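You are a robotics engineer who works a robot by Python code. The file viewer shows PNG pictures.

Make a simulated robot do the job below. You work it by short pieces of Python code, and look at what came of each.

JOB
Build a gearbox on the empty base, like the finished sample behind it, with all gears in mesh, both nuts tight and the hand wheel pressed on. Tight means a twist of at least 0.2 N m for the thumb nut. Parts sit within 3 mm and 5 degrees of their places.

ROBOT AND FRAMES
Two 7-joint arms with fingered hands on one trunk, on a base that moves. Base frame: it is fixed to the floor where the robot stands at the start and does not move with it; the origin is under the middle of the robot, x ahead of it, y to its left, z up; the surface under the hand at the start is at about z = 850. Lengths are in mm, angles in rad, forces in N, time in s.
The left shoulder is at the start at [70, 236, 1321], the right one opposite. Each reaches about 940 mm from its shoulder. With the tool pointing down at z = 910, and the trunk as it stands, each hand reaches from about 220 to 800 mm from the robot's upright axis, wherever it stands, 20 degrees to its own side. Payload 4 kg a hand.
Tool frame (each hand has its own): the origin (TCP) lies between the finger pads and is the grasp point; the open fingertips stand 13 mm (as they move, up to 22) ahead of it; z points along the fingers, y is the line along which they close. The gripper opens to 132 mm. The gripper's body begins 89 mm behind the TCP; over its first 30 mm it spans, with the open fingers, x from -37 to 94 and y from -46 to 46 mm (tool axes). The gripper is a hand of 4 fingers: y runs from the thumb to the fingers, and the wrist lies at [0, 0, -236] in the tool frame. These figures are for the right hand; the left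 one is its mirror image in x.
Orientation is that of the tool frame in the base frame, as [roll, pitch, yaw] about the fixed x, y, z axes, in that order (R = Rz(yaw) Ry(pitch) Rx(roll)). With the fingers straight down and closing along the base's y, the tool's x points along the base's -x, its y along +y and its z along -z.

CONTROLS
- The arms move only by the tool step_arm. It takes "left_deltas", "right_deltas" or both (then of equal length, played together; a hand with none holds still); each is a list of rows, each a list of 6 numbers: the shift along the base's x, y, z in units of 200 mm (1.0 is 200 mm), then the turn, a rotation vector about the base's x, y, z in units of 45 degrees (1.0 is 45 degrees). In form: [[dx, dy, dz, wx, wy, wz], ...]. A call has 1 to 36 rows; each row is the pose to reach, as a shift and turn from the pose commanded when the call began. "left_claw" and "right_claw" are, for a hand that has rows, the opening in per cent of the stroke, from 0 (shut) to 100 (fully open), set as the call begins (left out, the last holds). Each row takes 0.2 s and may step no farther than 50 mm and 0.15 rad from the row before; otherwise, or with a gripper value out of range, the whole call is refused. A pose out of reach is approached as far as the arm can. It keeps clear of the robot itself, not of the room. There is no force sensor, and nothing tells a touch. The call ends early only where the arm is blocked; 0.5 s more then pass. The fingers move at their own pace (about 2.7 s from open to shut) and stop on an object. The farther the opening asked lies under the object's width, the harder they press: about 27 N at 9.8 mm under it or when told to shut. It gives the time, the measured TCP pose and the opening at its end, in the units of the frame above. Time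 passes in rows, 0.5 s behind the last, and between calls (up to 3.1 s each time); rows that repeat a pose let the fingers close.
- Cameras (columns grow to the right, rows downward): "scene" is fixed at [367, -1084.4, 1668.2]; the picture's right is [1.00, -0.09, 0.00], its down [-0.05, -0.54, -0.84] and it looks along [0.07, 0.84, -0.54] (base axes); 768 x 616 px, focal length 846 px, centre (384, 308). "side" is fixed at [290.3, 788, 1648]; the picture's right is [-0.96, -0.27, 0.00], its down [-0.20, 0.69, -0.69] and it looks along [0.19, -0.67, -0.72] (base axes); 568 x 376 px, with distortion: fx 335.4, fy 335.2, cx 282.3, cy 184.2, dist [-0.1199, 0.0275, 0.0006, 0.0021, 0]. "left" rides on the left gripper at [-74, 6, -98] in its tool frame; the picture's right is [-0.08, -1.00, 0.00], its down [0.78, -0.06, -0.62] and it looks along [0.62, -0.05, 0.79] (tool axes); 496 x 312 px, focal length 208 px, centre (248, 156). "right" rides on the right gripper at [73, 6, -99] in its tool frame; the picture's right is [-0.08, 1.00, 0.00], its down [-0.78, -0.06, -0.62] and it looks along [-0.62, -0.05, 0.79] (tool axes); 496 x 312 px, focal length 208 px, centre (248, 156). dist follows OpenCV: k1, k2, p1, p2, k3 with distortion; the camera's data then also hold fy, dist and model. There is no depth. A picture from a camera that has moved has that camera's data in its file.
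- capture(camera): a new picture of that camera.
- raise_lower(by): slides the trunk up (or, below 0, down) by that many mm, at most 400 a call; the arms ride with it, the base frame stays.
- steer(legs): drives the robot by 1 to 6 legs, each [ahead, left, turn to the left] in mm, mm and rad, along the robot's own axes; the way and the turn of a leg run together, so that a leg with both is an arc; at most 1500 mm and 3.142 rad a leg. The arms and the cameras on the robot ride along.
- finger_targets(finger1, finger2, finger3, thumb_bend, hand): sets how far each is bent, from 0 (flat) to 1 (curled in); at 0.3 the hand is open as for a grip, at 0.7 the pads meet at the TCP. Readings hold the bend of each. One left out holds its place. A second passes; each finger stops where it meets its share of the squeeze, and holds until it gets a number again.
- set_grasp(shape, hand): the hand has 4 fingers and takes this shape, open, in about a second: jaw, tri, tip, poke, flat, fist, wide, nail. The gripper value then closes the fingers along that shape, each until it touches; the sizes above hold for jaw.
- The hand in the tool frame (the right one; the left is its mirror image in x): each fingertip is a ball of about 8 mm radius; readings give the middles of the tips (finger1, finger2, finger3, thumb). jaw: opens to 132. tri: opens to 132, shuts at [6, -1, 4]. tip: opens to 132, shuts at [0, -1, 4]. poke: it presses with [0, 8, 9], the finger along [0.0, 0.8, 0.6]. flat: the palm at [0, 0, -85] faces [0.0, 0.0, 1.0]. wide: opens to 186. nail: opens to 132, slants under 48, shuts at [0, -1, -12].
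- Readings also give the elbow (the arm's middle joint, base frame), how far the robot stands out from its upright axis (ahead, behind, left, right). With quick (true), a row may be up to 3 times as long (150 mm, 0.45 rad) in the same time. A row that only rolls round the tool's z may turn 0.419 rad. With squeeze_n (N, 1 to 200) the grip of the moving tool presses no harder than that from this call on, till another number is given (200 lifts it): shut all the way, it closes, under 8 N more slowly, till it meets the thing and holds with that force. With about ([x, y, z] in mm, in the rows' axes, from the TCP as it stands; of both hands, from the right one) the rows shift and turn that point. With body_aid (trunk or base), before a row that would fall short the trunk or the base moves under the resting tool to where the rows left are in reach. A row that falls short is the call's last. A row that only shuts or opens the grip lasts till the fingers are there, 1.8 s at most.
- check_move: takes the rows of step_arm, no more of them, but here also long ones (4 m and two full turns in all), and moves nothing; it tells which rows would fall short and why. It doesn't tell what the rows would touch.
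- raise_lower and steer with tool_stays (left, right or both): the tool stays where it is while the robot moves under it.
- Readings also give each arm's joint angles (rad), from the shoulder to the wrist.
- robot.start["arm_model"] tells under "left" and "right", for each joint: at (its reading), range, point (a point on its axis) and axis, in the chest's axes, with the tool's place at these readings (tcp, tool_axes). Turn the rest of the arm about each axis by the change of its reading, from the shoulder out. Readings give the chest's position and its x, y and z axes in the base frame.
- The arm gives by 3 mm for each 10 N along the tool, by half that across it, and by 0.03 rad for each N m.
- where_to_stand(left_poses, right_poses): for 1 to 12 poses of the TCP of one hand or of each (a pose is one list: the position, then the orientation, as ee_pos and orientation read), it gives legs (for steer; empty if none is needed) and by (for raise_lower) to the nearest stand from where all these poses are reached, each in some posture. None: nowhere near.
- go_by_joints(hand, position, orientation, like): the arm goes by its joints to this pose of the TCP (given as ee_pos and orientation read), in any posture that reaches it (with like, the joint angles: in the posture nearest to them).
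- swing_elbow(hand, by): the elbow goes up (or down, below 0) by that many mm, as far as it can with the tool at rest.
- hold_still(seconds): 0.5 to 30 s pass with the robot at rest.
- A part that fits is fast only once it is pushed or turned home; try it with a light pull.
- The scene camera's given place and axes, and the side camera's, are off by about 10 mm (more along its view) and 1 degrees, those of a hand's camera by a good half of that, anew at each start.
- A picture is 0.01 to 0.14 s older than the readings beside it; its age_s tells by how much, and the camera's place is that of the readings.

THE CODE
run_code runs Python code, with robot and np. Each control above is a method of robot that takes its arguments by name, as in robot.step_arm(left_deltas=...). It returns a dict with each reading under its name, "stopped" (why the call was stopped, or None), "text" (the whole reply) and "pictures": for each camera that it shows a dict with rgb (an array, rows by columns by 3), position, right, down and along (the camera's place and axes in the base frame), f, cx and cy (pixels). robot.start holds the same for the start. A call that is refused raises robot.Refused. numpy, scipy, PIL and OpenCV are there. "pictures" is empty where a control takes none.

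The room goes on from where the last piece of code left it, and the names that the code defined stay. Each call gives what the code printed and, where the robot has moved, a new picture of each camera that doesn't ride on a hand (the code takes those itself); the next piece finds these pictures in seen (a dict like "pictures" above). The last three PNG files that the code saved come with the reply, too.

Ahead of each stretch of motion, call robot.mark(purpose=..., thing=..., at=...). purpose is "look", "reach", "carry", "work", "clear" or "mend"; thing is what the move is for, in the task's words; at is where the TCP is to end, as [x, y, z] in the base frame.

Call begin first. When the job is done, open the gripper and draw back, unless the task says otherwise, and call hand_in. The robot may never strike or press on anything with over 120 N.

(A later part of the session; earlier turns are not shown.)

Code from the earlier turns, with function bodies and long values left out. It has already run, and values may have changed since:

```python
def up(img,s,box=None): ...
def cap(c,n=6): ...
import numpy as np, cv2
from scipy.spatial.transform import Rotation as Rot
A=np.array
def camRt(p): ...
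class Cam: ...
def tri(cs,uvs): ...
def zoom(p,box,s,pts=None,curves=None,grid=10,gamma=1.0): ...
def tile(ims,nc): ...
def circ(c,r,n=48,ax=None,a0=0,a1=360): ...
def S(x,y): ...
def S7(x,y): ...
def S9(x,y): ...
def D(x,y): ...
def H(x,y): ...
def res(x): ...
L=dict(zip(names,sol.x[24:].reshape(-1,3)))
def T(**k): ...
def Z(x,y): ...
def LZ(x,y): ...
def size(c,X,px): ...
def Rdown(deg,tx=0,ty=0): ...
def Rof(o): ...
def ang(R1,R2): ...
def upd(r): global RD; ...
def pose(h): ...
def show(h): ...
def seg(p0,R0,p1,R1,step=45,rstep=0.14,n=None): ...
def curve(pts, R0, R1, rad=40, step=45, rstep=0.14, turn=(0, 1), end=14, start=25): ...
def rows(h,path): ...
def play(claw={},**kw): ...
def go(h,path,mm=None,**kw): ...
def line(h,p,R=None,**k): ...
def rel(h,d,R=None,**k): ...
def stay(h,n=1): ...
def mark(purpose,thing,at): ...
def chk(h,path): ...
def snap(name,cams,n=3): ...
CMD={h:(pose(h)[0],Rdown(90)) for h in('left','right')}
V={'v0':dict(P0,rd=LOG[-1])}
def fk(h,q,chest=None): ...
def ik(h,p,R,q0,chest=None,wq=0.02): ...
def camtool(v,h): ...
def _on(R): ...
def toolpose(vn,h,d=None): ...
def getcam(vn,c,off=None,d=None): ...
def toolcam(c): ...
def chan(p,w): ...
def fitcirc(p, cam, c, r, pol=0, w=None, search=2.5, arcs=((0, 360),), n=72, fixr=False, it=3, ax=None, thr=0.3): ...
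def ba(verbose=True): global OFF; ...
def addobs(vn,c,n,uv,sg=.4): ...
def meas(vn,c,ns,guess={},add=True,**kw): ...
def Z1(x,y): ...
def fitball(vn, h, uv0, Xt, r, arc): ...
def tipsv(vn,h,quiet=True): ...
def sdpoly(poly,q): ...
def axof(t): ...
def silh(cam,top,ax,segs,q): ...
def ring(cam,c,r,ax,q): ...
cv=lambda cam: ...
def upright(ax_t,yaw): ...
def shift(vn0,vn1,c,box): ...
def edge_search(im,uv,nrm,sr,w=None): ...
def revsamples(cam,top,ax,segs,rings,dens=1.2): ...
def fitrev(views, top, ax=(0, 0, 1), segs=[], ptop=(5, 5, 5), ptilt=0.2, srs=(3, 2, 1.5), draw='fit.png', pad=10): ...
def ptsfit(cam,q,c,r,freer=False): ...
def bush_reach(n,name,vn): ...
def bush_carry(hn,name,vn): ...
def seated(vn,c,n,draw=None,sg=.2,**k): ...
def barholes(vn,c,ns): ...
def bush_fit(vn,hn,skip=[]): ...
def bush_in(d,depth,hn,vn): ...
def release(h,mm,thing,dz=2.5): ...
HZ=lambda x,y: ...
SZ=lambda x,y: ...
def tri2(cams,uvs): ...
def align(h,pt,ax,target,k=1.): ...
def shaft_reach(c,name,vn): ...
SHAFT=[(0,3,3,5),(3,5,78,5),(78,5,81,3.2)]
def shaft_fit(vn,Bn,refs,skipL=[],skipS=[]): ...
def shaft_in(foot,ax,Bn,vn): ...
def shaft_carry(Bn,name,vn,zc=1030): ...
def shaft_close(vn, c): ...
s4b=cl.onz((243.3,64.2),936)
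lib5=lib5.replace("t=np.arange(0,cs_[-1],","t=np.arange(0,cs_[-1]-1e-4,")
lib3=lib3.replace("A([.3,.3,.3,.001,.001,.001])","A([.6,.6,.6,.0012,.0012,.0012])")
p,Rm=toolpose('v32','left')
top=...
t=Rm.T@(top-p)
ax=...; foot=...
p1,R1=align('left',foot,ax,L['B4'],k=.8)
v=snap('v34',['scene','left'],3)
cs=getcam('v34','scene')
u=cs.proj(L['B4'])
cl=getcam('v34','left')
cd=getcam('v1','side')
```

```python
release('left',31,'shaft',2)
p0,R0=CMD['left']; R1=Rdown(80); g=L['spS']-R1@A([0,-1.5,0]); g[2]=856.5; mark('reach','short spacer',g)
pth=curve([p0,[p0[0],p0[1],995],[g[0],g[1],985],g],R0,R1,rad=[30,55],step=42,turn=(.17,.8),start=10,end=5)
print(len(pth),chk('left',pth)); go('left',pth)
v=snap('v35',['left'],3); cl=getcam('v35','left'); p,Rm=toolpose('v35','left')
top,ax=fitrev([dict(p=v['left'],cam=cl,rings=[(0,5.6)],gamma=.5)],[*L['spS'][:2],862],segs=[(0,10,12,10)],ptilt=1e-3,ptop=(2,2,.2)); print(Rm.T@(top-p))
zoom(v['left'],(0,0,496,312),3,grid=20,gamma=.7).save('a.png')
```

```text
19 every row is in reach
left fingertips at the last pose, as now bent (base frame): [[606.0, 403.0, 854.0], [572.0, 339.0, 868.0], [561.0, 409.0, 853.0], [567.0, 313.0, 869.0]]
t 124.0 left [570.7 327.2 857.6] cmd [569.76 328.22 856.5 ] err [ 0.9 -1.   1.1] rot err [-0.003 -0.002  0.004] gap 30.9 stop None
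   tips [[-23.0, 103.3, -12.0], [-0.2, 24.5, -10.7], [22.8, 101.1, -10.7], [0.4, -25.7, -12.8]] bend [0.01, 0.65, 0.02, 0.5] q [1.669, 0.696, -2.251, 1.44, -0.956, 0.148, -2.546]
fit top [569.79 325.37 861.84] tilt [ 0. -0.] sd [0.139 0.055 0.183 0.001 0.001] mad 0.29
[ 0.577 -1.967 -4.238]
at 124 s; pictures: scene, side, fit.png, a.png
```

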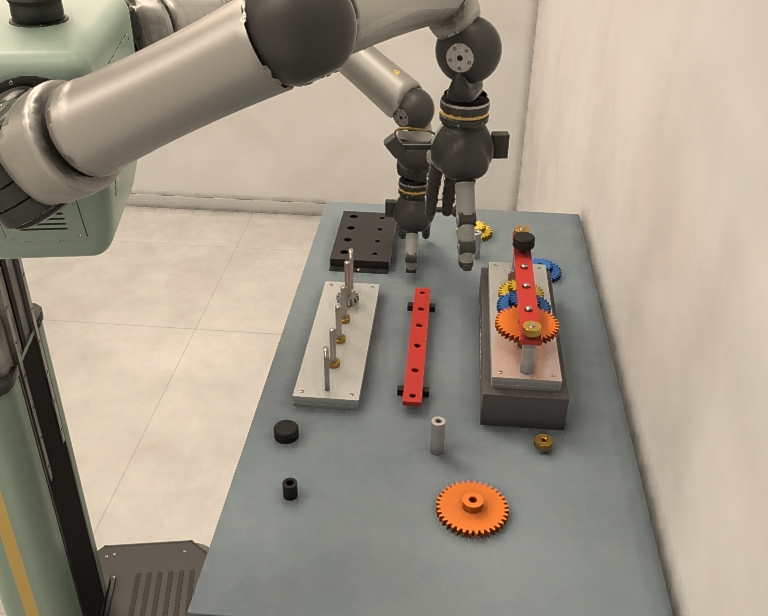

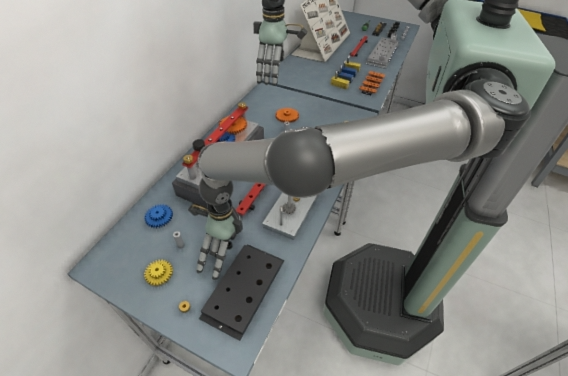

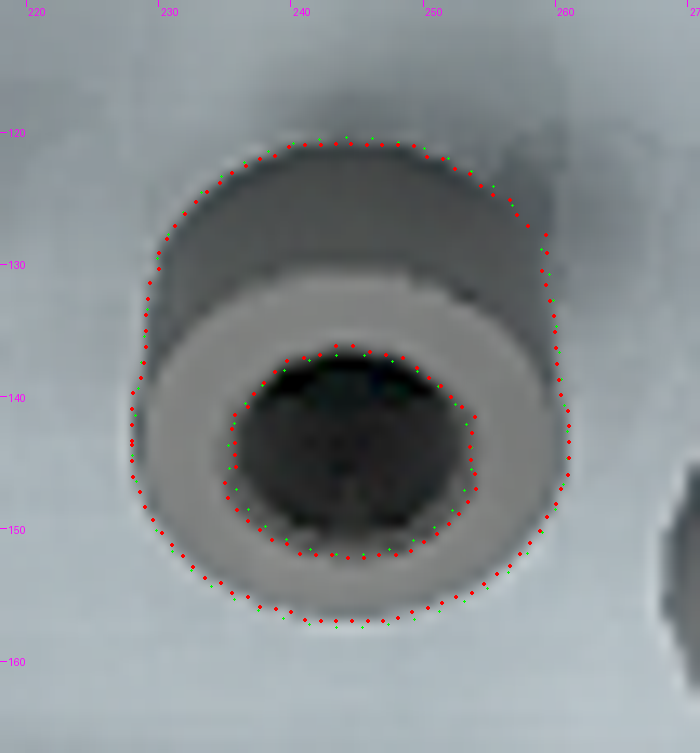

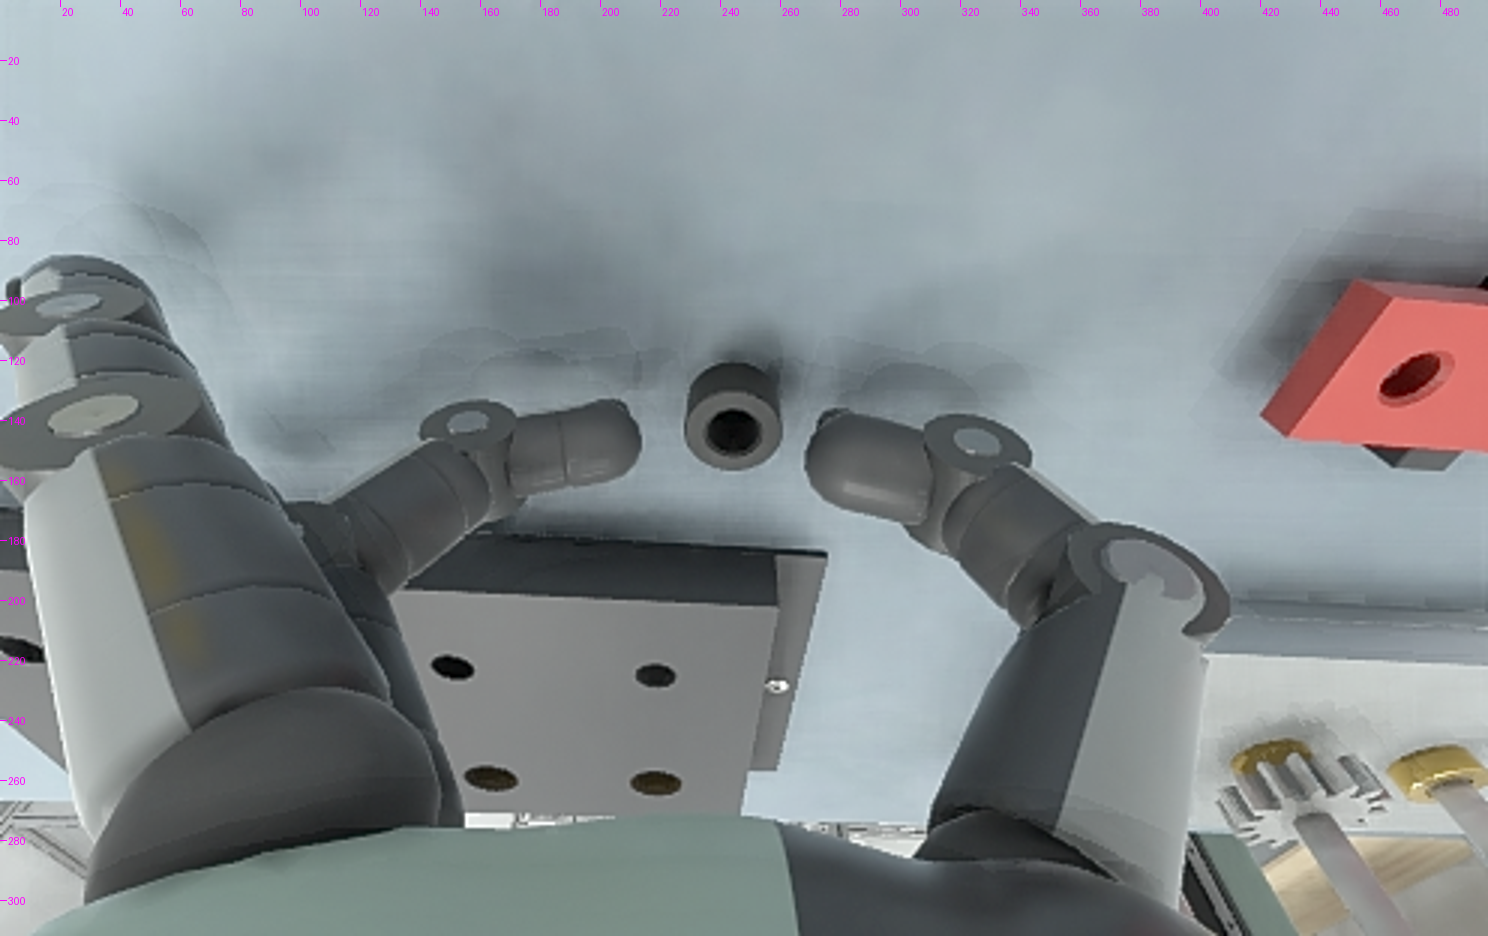

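```python
addobs('v35','left','spS',cl.proj(top),.25); addobs('v35','left','rFR',H(778,606),.4); addobs('v35','left','tFR',H(827,557),.5)
p0,R0=CMD['left']
go('left',[(p0+[0,0,-1.3],R0)]*5,mm=4,squeeze_n=8)
v=snap('v36',['left'],2); zoom(v['left'],(170,90,330,200),6,gamma=.6).save('a.png')
```

```text
t 125.5 left [569.6 327.5 855.4] cmd [569.76 328.22 855.2 ] err [-0.2 -0.7  0.2] rot err [-0.004 -0.003  0.006] gap 13.6 stop None
   tips [[-23.3, 98.7, -9.3], [0.3, 11.8, -11.6], [22.7, 95.7, -7.1], [0.2, -18.2, -13.8]] bend [0.05, 0.73, 0.07, 0.54] q [1.667, 0.698, -2.253, 1.442, -0.955, 0.147, -2.546]
at 126 s; pictures: scene, side, a.png
```

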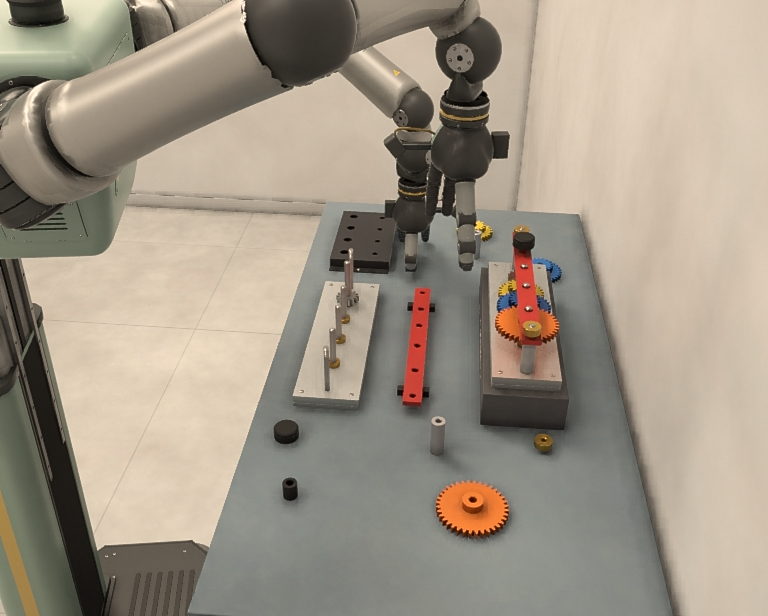

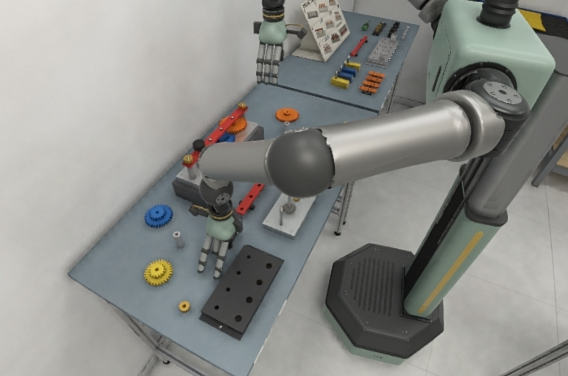

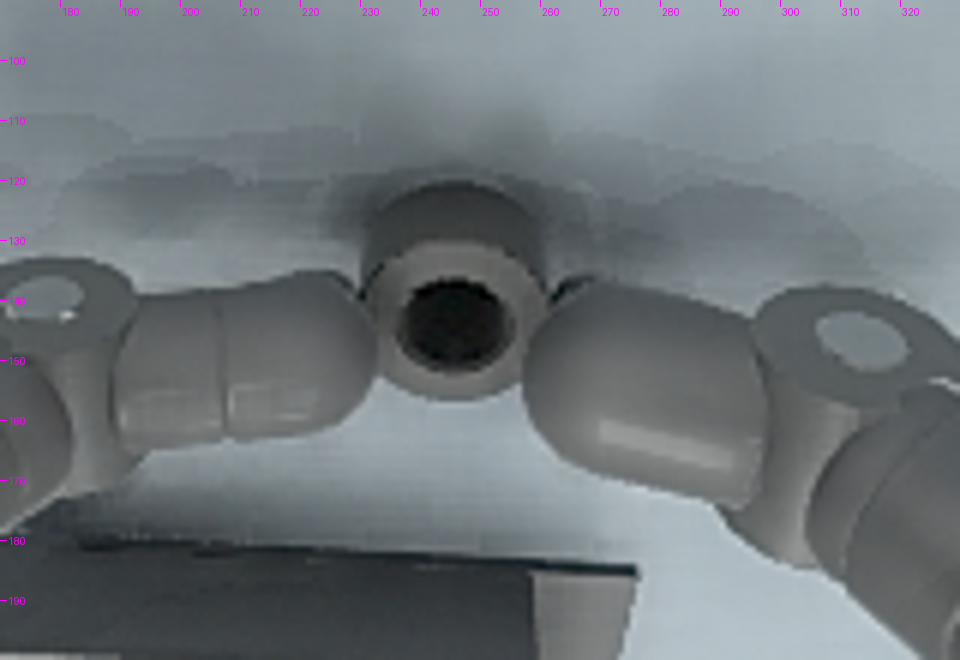

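```python
for i in range(2,5): L[f'T{i}']=L[f'B{i}']+[0,0,61]
L['T1']=L['B1']+[0,0,80]
p0,R0=CMD['left']; R1=Rdown(166); tgt=L['T3']+[0,0,8]-R1@A([0,-3,7]); mark('carry','short spacer',tgt-[0,0,68])
p1=p0+[0,0,13]
pth=[(p0+[0,0,z],R0) for z in (5,13)]+curve([p1,[p0[0],p0[1],1000],[tgt[0],tgt[1],1000],tgt],R0,R1,rad=[50,28],step=40,start=14,end=7,turn=(.22,.85))
go('left',pth)
v=snap('v37',['scene','left'],4); u=getcam('v37','scene').proj(L['B3'])
zoom(v['left'],(0,0,496,312),3,grid=20).save('a.png'); zoom(v['scene'],(u[0]-30,u[1]-65,u[0]+30,u[1]+15),13,grid=5,gamma=.7).save('b.png')
```

```text
t 130.4 left [412.6  64.6 954.8] cmd [412.86  64.71 954.01] err [-0.3 -0.1  0.8] rot err [-0.002  0.001  0.001] gap 11.5 stop None
   tips [[-23.5, 78.2, 3.8], [0.3, 11.8, -11.6], [23.1, 77.1, 4.4], [1.0, -17.5, -11.7]] bend [0.26, 0.73, 0.27, 0.54] q [1.778, 0.344, -1.991, 2.058, -1.173, 0.012, -0.138]
at 130 s; pictures: scene, side, a.png, b.png
```

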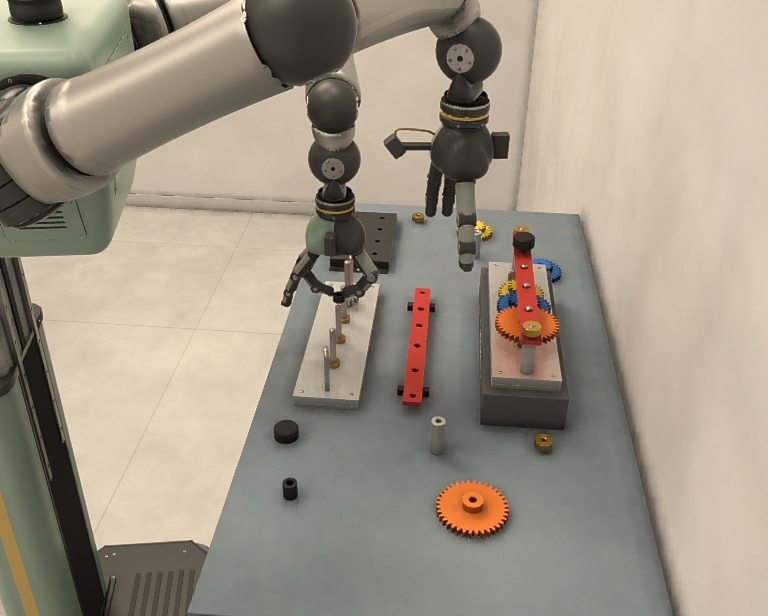

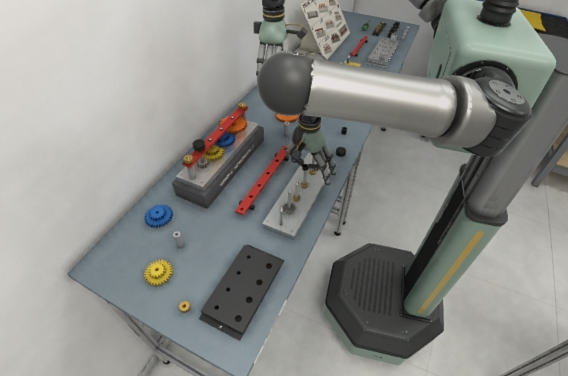

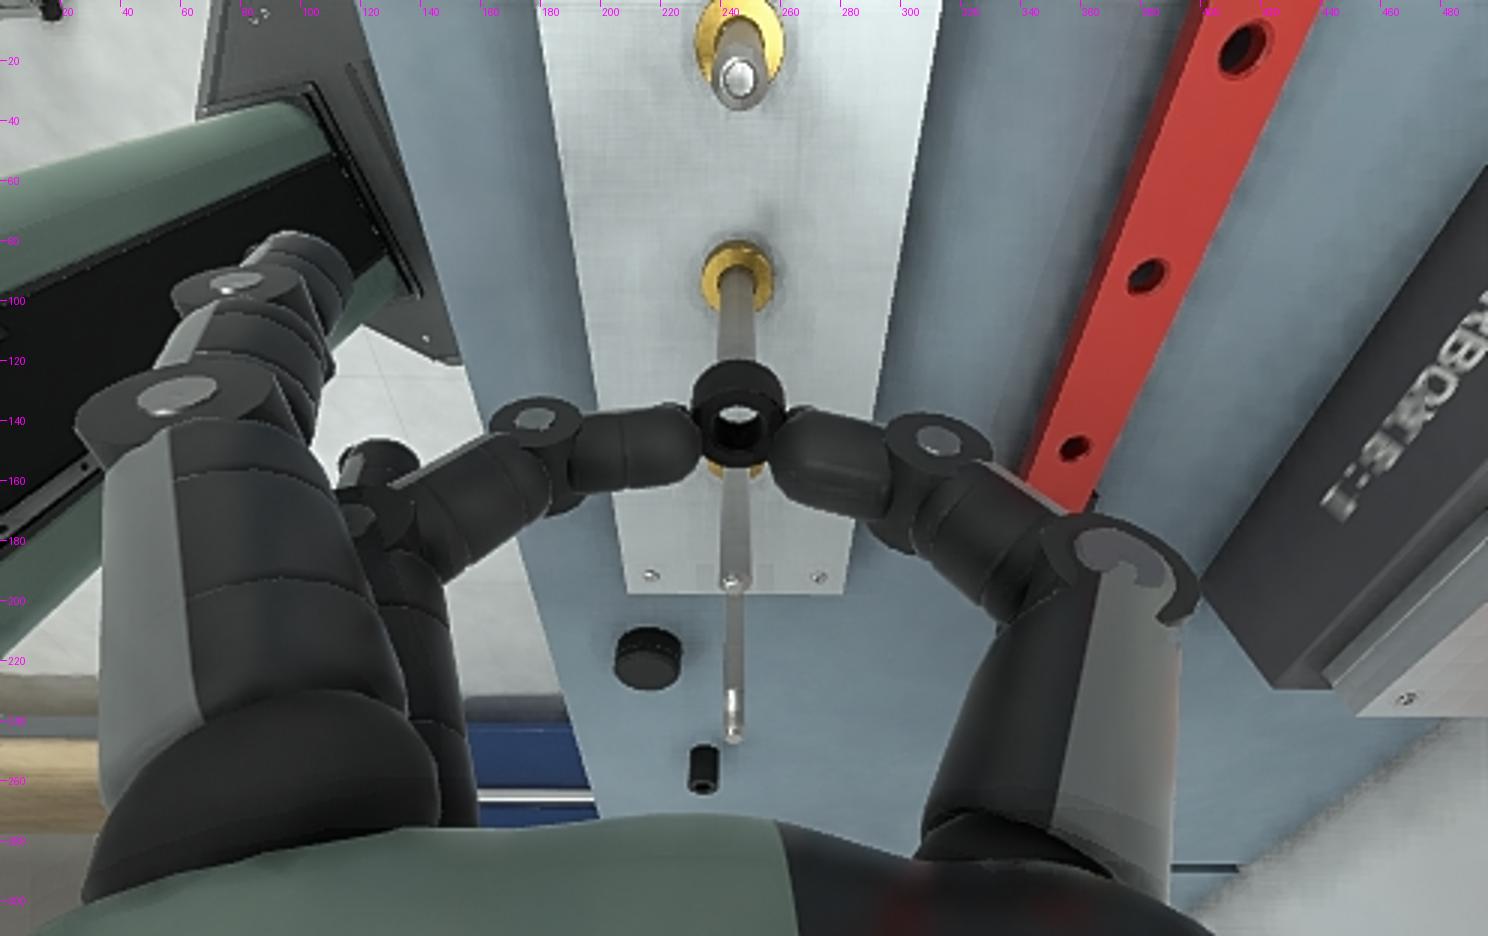

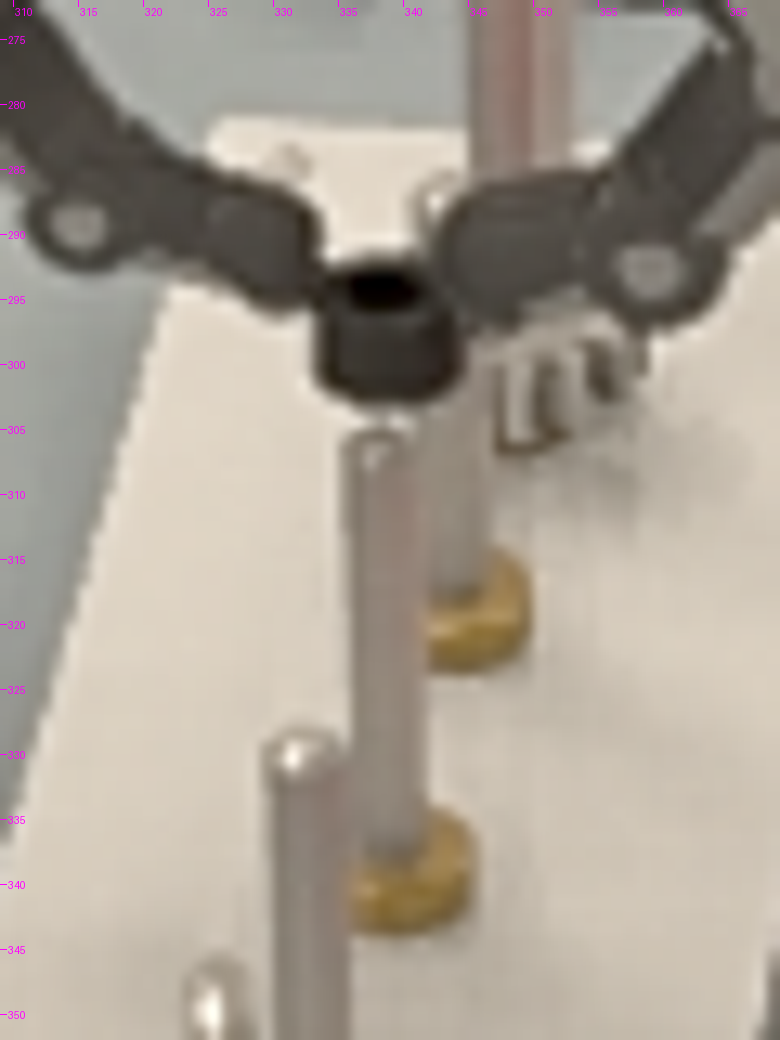

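```python
v=V['v37']
seated('v37','left','B3',skip=[(238,88,254,130)]); seated('v37','left','B2',skip=[(236,4,257,45)])
addobs('v37','left','cNR',H(627,594),.4); addobs('v37','left','cFR',H(845,594),.4); addobs('v37','left','studR',H(734,737),.6); addobs('v37','left','spL',H(703,786),.4)
ba(); cl=getcam('v37','left'); cs=getcam('v37','scene'); p,Rm=toolpose('v37','left')
def shaft_top(vn,h,i,Ls=61,skipL=[],skipS=[],draw='c.png',useS=True):
    # the shaft stands in its bushing: fit its lean from the visible edges
    B=L[f'B{i}']; vs=[dict(p=V[vn][h],cam=getcam(vn,h),skip=skipL)]+([dict(p=V[vn]['scene'],cam=getcam(vn,'scene'),skip=skipS,k=.4)] if useS else [])
    t,a=fitrev(vs,B+[0,0,Ls],segs=[(0,3,3,5),(3,5,Ls,5)],ptop=(.7,.7,.15),ptilt=.012,draw=draw,srs=(2,1.5)); print('top - nominal',(t-B-[0,0,Ls]).round(2)); return t
t3=shaft_top('v37','left',3,skipL=[(0,119,500,300)],skipS=[(340.3,250,400,324),(300,327,337,400),(300,335,400,400)])
top,ax=fitrev([dict(p=v['left'],cam=cl,skip=[(200,134,238,170),(255,134,300,170)],gamma=.5),dict(p=v['scene'],cam=cs,k=.6,skip=[(300,280,336,297),(341,280,360,299)],gamma=.5)],p+Rm@A([0,-3,-5]),segs=[(0,9.9,12,9.9)],ptilt=.06)
foot=top-ax*12; print('foot - shaft top',foot-t3,Rm.T@(top-p),Rm.T@ax)
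```

```text
fit top [414.98  61.96 878.01] tilt [0. 0.] sd [0.086 0.1   0.01  0.    0.   ] mad 0.2
fit top [425.62 121.51 877.98] tilt [-0. -0.] sd [0.066 0.136 0.01  0.    0.   ] mad 0.22
scene [ 5.79 -1.74 -6.43] [-0.001  0.012 -0.004] sd [2.8 1.7 2.6]
side [-1.25 -2.51  9.57] [-0.007  0.009  0.006] sd [2.6 2.9 1.9]
left [ 4.05  7.12 -6.32] [-0.005  0.     0.009] sd [0.4 0.4 0.6]
right [2.72 5.99 7.56] [-0.002  0.007  0.001] sd [0.6 0.6 0.6]
('v37', 'left') rms 0.21 bad [] d [ 0.66  1.06 -1.43] [ 0.4 -0.2 -0.4]
fit top [415.28  64.02 938.94] tilt [-0.005 -0.012] sd [0.187 0.439 0.145 0.005 0.008] mad 0.19
top - nominal [-0.28  0.36 -0.02]
fit top [416.46  66.61 958.71] tilt [0.042 0.117] sd [0.408 0.287 0.239 0.039 0.032] mad 0.18
foot - shaft top [0.677 1.2   7.863] [-1.683 -2.875 -5.342] [-0.121 -0.012 -0.993]
at 130 s; pictures: c.png, fit.png
```

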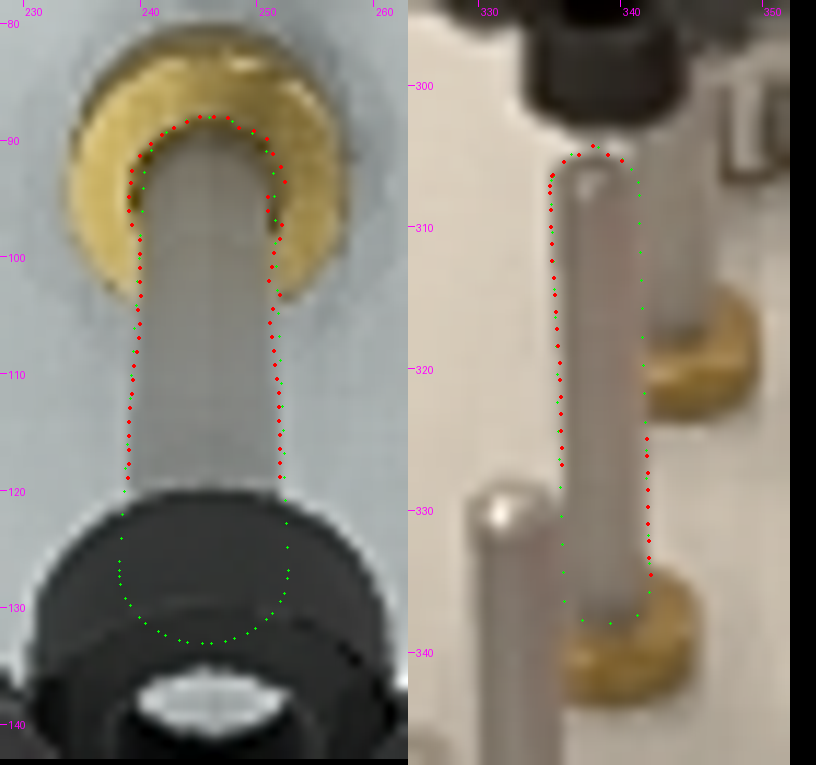

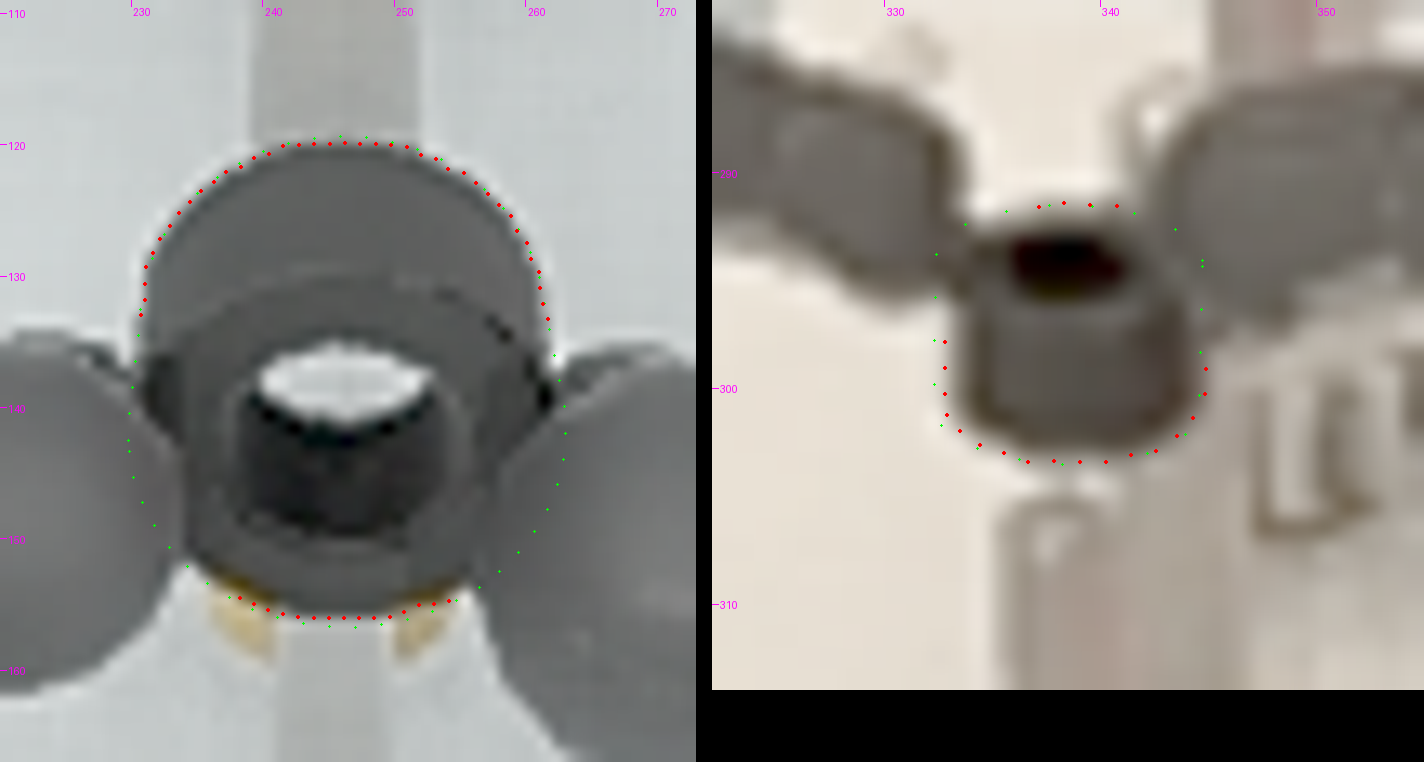

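```python
p0,R=CMD['left']; d=A([-.75,-1.4,0])
go('left',[(p0+d+[0,0,-z],R) for z in (3.5,7,10.5,15,22)])
v=snap('v38',['left'],2); zoom(v['left'],(190,80,310,180),7,gamma=.6).save('a.png')
e=pose('left')[0]-CMD['left'][0]
if e[2]<2:
    go('left',[(p0+d+[0,0,-z],R) for z in (34,48,59,66,69.6)])
    v=snap('v39',['left','scene'],2); u=cs.proj(L['B3']); tile([zoom(v['left'],(190,80,310,180),7,gamma=.6),zoom(v['scene'],(u[0]-20,u[1]-40,u[0]+20,u[1]+15),13,gamma=.7)],2).save('b.png')
```

```text
t 131.8 left [413.   64.8 931.8] cmd [412.11  63.31 932.01] err [ 0.9  1.5 -0.2] rot err [-0.002  0.001  0.001] gap 11.5 stop None
   tips [[-23.5, 78.2, 3.8], [0.3, 11.8, -11.6], [23.1, 77.1, 4.4], [1.0, -17.5, -11.7]] bend [0.26, 0.73, 0.27, 0.54] q [1.733, 0.33, -2.016, 2.03, -1.152, -0.031, -0.154]
t 133.1 left [411.7  63.7 884.6] cmd [412.11  63.31 884.41] err [-0.4  0.4  0.2] rot err [-0.002  0.001  0.001] gap 11.5 stop None
   tips [[-23.5, 78.2, 3.8], [0.3, 11.8, -11.6], [23.1, 77.1, 4.4], [1.0, -17.5, -11.7]] bend [0.26, 0.73, 0.27, 0.54] q [1.641, 0.305, -2.068, 1.96, -1.103, -0.113, -0.202]
at 133 s; pictures: scene, side, a.png, b.png
```

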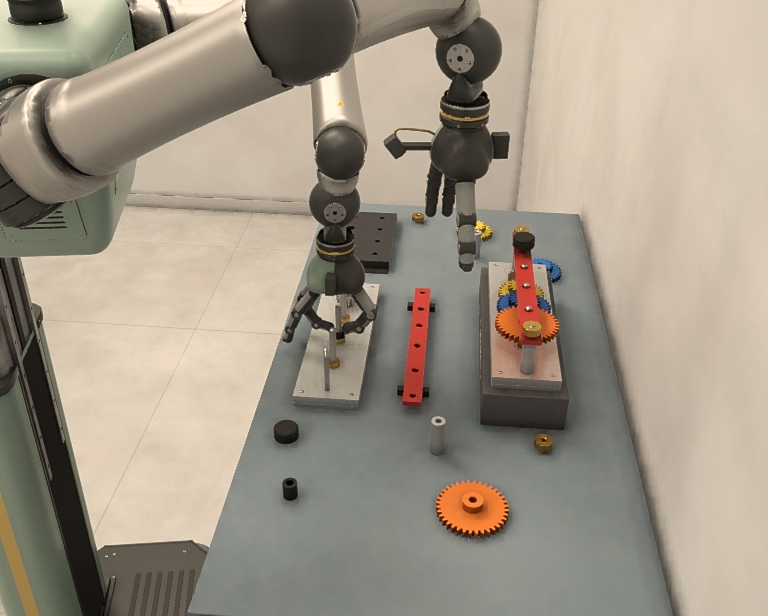

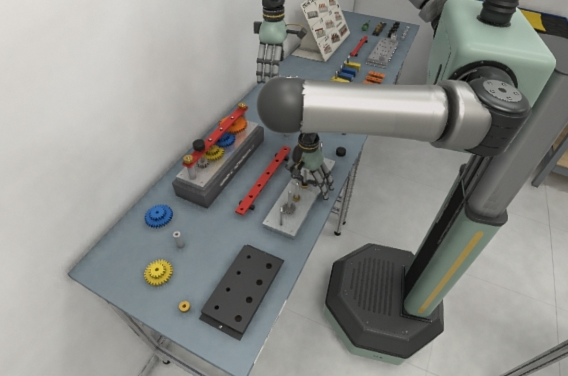

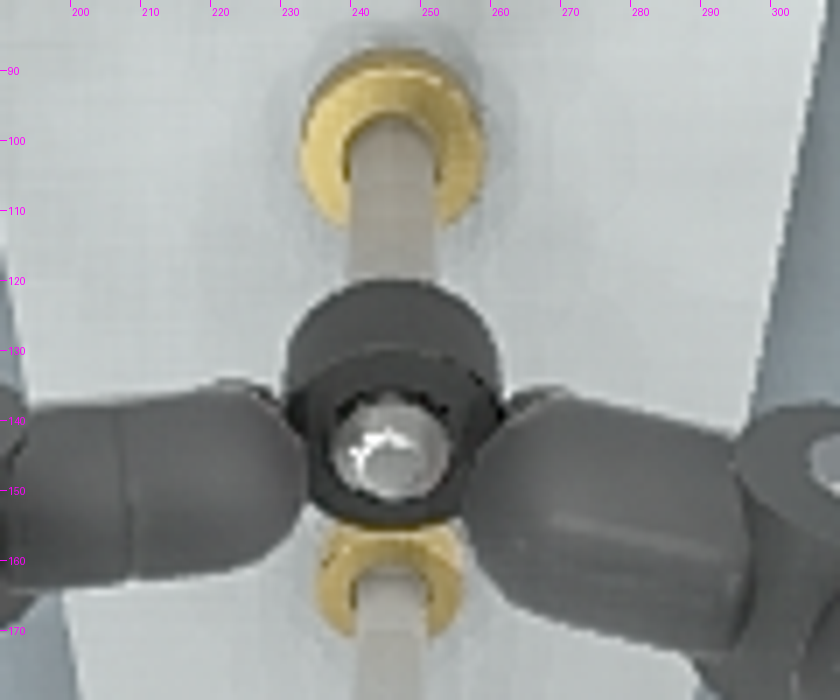

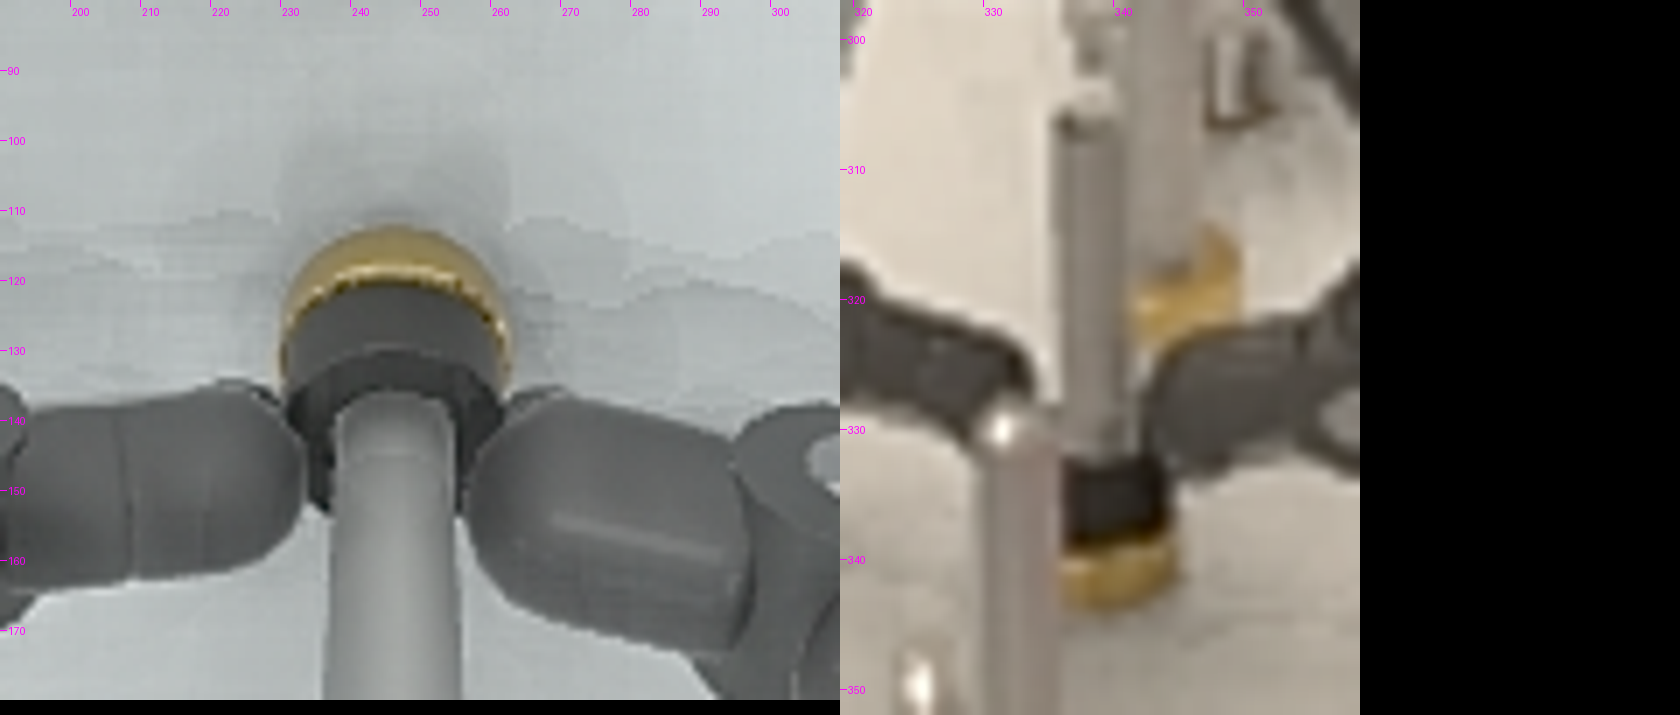

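```python
L['yellow']=A([718.5,457.8,872]); L['blue']=A([813.3,287,872])
def E(R): return Rot.from_matrix(R).as_euler('xyz').tolist()
lp=[[*L['yellow'][:2],875]+E(Rdown(166)),[*L['blue'][:2],875]+E(Rdown(166)),[*L['blue'][:2],1040]+E(Rdown(166)),[*L['T2'][:2],1000]+E(Rdown(166)),[*L['T3'][:2],900]+E(Rdown(166))]
print(robot.where_to_stand(left_poses=[[float(x) for x in p] for p in lp]))
tests={'left':[('yel',[718,458,870],166),('blue',[813,287,870],166),('blue80',[813,287,870],80),('blueup',[813,287,1040],166),('T2up',[427,122,1010],166),('T3',[416,64,895],166),('T3up',[416,64,1010],166),('stL',[446,227,1030],166),('stLlo',[446,227,915],166),('nutL',[608,526,860],166)],
'right':[('spL',[335,-264,868],170),('spLup',[335,-264,980],170),('T4',[403,-3,900],170),('T4up',[403,-3,1000],170),('stR',[392,-67,1030],170),('or',[571,-313,870],170),('whl',[330,-144,860],170),('T1',[436,174,990],170),('bar',[420,80,990],170)]}
for dx,dz in [(0,0),(100,0),(120,0),(90,-60)]:
    ch=A([5.4+dx,1.8,1320+dz]); s=[]
    for h in tests:
        for n,p_,yaw in tests[h]:
            q,e,mg=ik(h,A(p_,float),Rdown(yaw),[1.75,.5,-2.05,1.9,-1.1,0,-.5 if h=='left' else 0],chest=ch); s.append(f"{n}:{'X' if e>.3 else ''}{mg:.2f}/{q[3]:.1f}")
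    print(dx,dz,' '.join(s))
```

```text
{'stopped': None, 'text': 'legs: [[225.0, 150.0, 0.0]]\nby: 0.0', 'legs': [[225.0, 150.0, 0.0]], 'by': 0.0, 'pictures': {}}
0 0 yel:X0.00/0.3 blue:X0.00/0.3 blue80:X0.00/0.3 blueup:X0.00/0.4 T2up:0.35/2.1 T3:0.38/2.0 T3up:0.39/2.1 stL:0.27/2.1 stLlo:0.31/2.0 nutL:0.33/0.7 spL:0.24/2.3 spLup:0.04/2.5 T4:0.38/1.9 T4up:0.41/2.0 stR:0.32/2.2 or:0.33/1.4 whl:0.28/2.2 T1:0.06/1.4 bar:0.32/1.8
100 0 yel:0.31/0.9 blue:0.00/0.4 blue80:0.00/0.4 blueup:0.09/0.7 T2up:0.05/2.5 T3:0.28/2.2 T3up:0.11/2.4 stL:0.02/2.5 stLlo:0.17/2.3 nutL:0.31/1.3 spL:0.00/2.5 spLup:X0.00/2.5 T4:0.35/2.2 T4up:0.22/2.3 stR:0.03/2.5 or:0.31/1.8 whl:0.05/2.5 T1:0.05/1.7 bar:0.28/2.0
120 0 yel:0.31/1.0 blue:0.34/0.5 blue80:0.17/0.7 blueup:0.23/0.9 T2up:0.00/2.5 T3:0.23/2.3 T3up:0.06/2.5 stL:X0.00/2.5 stLlo:0.11/2.4 nutL:0.31/1.4 spL:X0.00/2.5 spLup:X0.00/2.5 T4:0.31/2.2 T4up:0.17/2.3 stR:X0.00/2.5 or:0.30/1.9 whl:0.01/2.5 T1:0.04/1.7 bar:0.26/2.1
90 -60 yel:0.26/0.9 blue:0.00/0.4 blue80:0.00/0.5 blueup:X0.00/0.5 T2up:0.05/2.5 T3:0.20/2.3 T3up:0.11/2.4 stL:0.04/2.5 stLlo:0.11/2.4 nutL:0.23/1.3 spL:X0.00/2.5 spLup:X0.00/2.5 T4:0.28/2.2 T4up:0.21/2.3 stR:0.04/2.5 or:0.26/1.9 whl:X0.00/2.5 T1:0.08/1.7 bar:0.32/2.0
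at 133 s; pictures: scene, side
```

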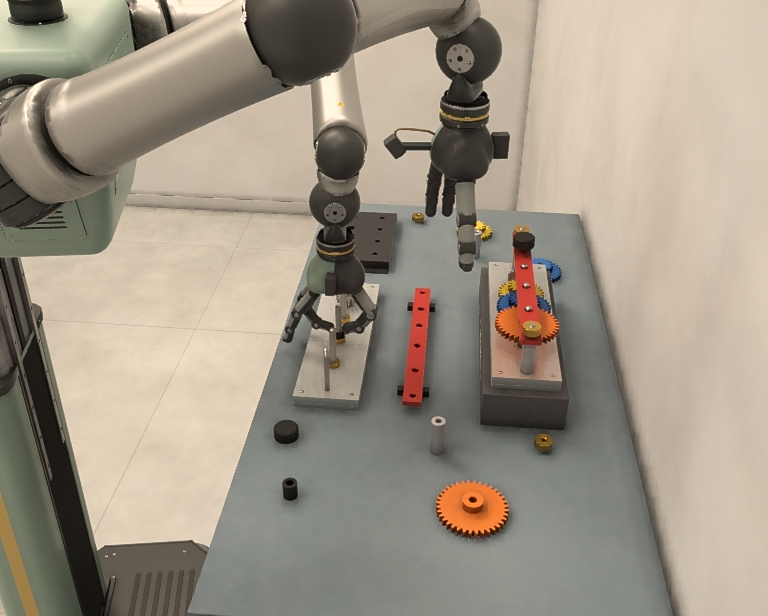

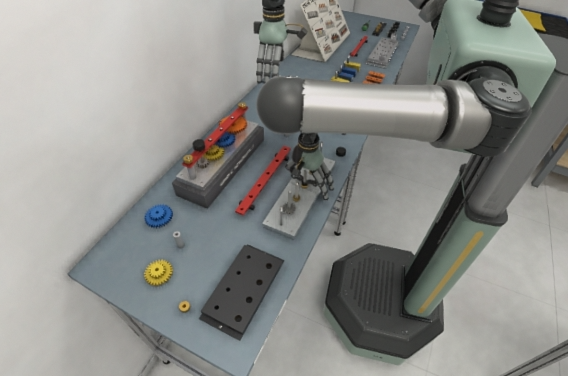

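```python
release('left',31,'short spacer',.5)
p0,R0=CMD['left']; go('left',curve([p0,p0+[0,0,90],p0+[10,50,135]],R0,R0,rad=30,step=40,start=12,end=20))
mark('reach','left post',[701,361,884])
b0=A(RD['robot x, y, heading']); pl0=pose('left'); pr0=pose('right')
r=robot.steer(legs=[[140,90,0]]); upd(r); print(r['text'])
```

```text
t 136.9 left [ 421.4  113.1 1020.2] cmd [ 422.11  113.31 1019.91] err [-0.7 -0.2  0.3] rot err [-0.004  0.002  0.001] gap 30.5 stop None
   tips [[-22.3, 101.1, -10.3], [-0.5, 23.3, -10.6], [22.9, 101.1, -11.4], [0.0, -25.2, -12.3]] bend [0.02, 0.66, 0.02, 0.5] q [1.93, 0.513, -1.946, 2.155, -1.239, 0.155, -0.206]
time: 139.0
left_ee_pos: [562.2, 204.3, 1019.8]
left_orientation: [3.141, -0.004, -1.814]
left_finger_gap: 30.5
left_shape: nail
left_bend: [0.02, 0.66, 0.02, 0.5]
left_fingertips: [[-22.3, 101.1, -10.3], [-0.5, 23.3, -10.6], [22.9, 101.1, -11.4], [0.0, -25.2, -12.3]]
left_joint angles: [1.932, 0.513, -1.946, 2.155, -1.239, 0.155, -0.204]
left_elbow: [509.8, 469.8, 1419.2]
right_ee_pos: [703.7, -27.7, 1159.9]
right_orientation: [-3.139, -0.003, 3.141]
right_finger_gap: 131.9
right_shape: jaw
right_bend: [0.3, 0.3, 0.3, 0.3]
right_fingertips: [[23.0, 74.4, 5.4], [0.3, 73.7, 4.5], [-23.1, 72.9, 5.0], [0.7, -75.3, 4.9]]
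right_joint angles: [2.103, 0.365, -1.911, 1.538, -1.456, 0.496, 1.115]
right_elbow: [503.6, -246.7, 1480.2]
trunk travel left (down, up): [-800.0, 140.0]
robot x, y, heading: [141.8, 91.0, -0.003]
stands out: [617.0, 288.0, 455.0, 409.0]
chest position: [146.0, 90.4, 1320.8]
chest axes: [[1.0, 0.0003, -0.0045], [-0.0003, 1.0, -0.0006], [0.0045, 0.0006, 1.0]]
at 139 s; pictures: scene, side
```

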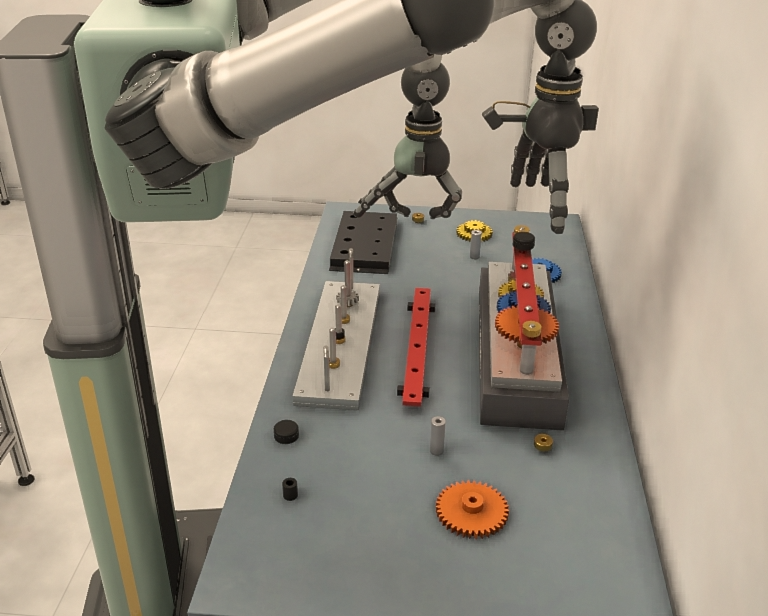

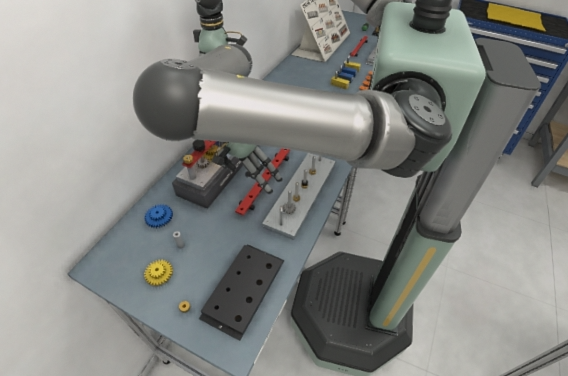

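```python
def resync(old):
    for h in('left','right'):
        p,R=pose(h); dR=Rot.from_rotvec([0,0,Rot.from_matrix(R@old[h][1].T).as_rotvec()[2]]).as_matrix()
        CMD[h]=(CMD[h][0]+p-old[h][0],dR@CMD[h][1])
resync({'left':pl0,'right':pr0}); show('left'); show('right')
v=snap('v40',['scene','side','left','right'],4)
zoom(v['left'],(0,0,496,312),3,grid=20).save('a.png'); zoom(v['right'],(0,0,496,312),3,grid=20).save('b.png')
zoom(v['scene'],(440,205,580,300),10,grid=5,gamma=.9).save('c.png')
```

```text
t 139.0 left [ 562.2  204.3 1019.8] cmd [ 562.91  204.51 1019.51] err [-0.7 -0.2  0.3] rot err [-0.004  0.002  0.001] gap 30.5 stop None
   tips [[-22.3, 101.1, -10.3], [-0.5, 23.3, -10.6], [22.9, 101.1, -11.4], [0.0, -25.2, -12.3]] bend [0.02, 0.66, 0.02, 0.5] q [1.932, 0.513, -1.946, 2.155, -1.239, 0.155, -0.204]
t 139.0 right [ 703.7  -27.7 1159.9] cmd [ 704.1  -27.4 1161.5] err [-0.4 -0.3 -1.6] rot err [-0.003  0.003 -0.001] gap 131.9 stop None
   tips [[23.0, 74.4, 5.4], [0.3, 73.7, 4.5], [-23.1, 72.9, 5.0], [0.7, -75.3, 4.9]] bend [0.3, 0.3, 0.3, 0.3] q [2.103, 0.365, -1.911, 1.538, -1.456, 0.496, 1.115]
at 139 s; pictures: a.png, b.png, c.png
```

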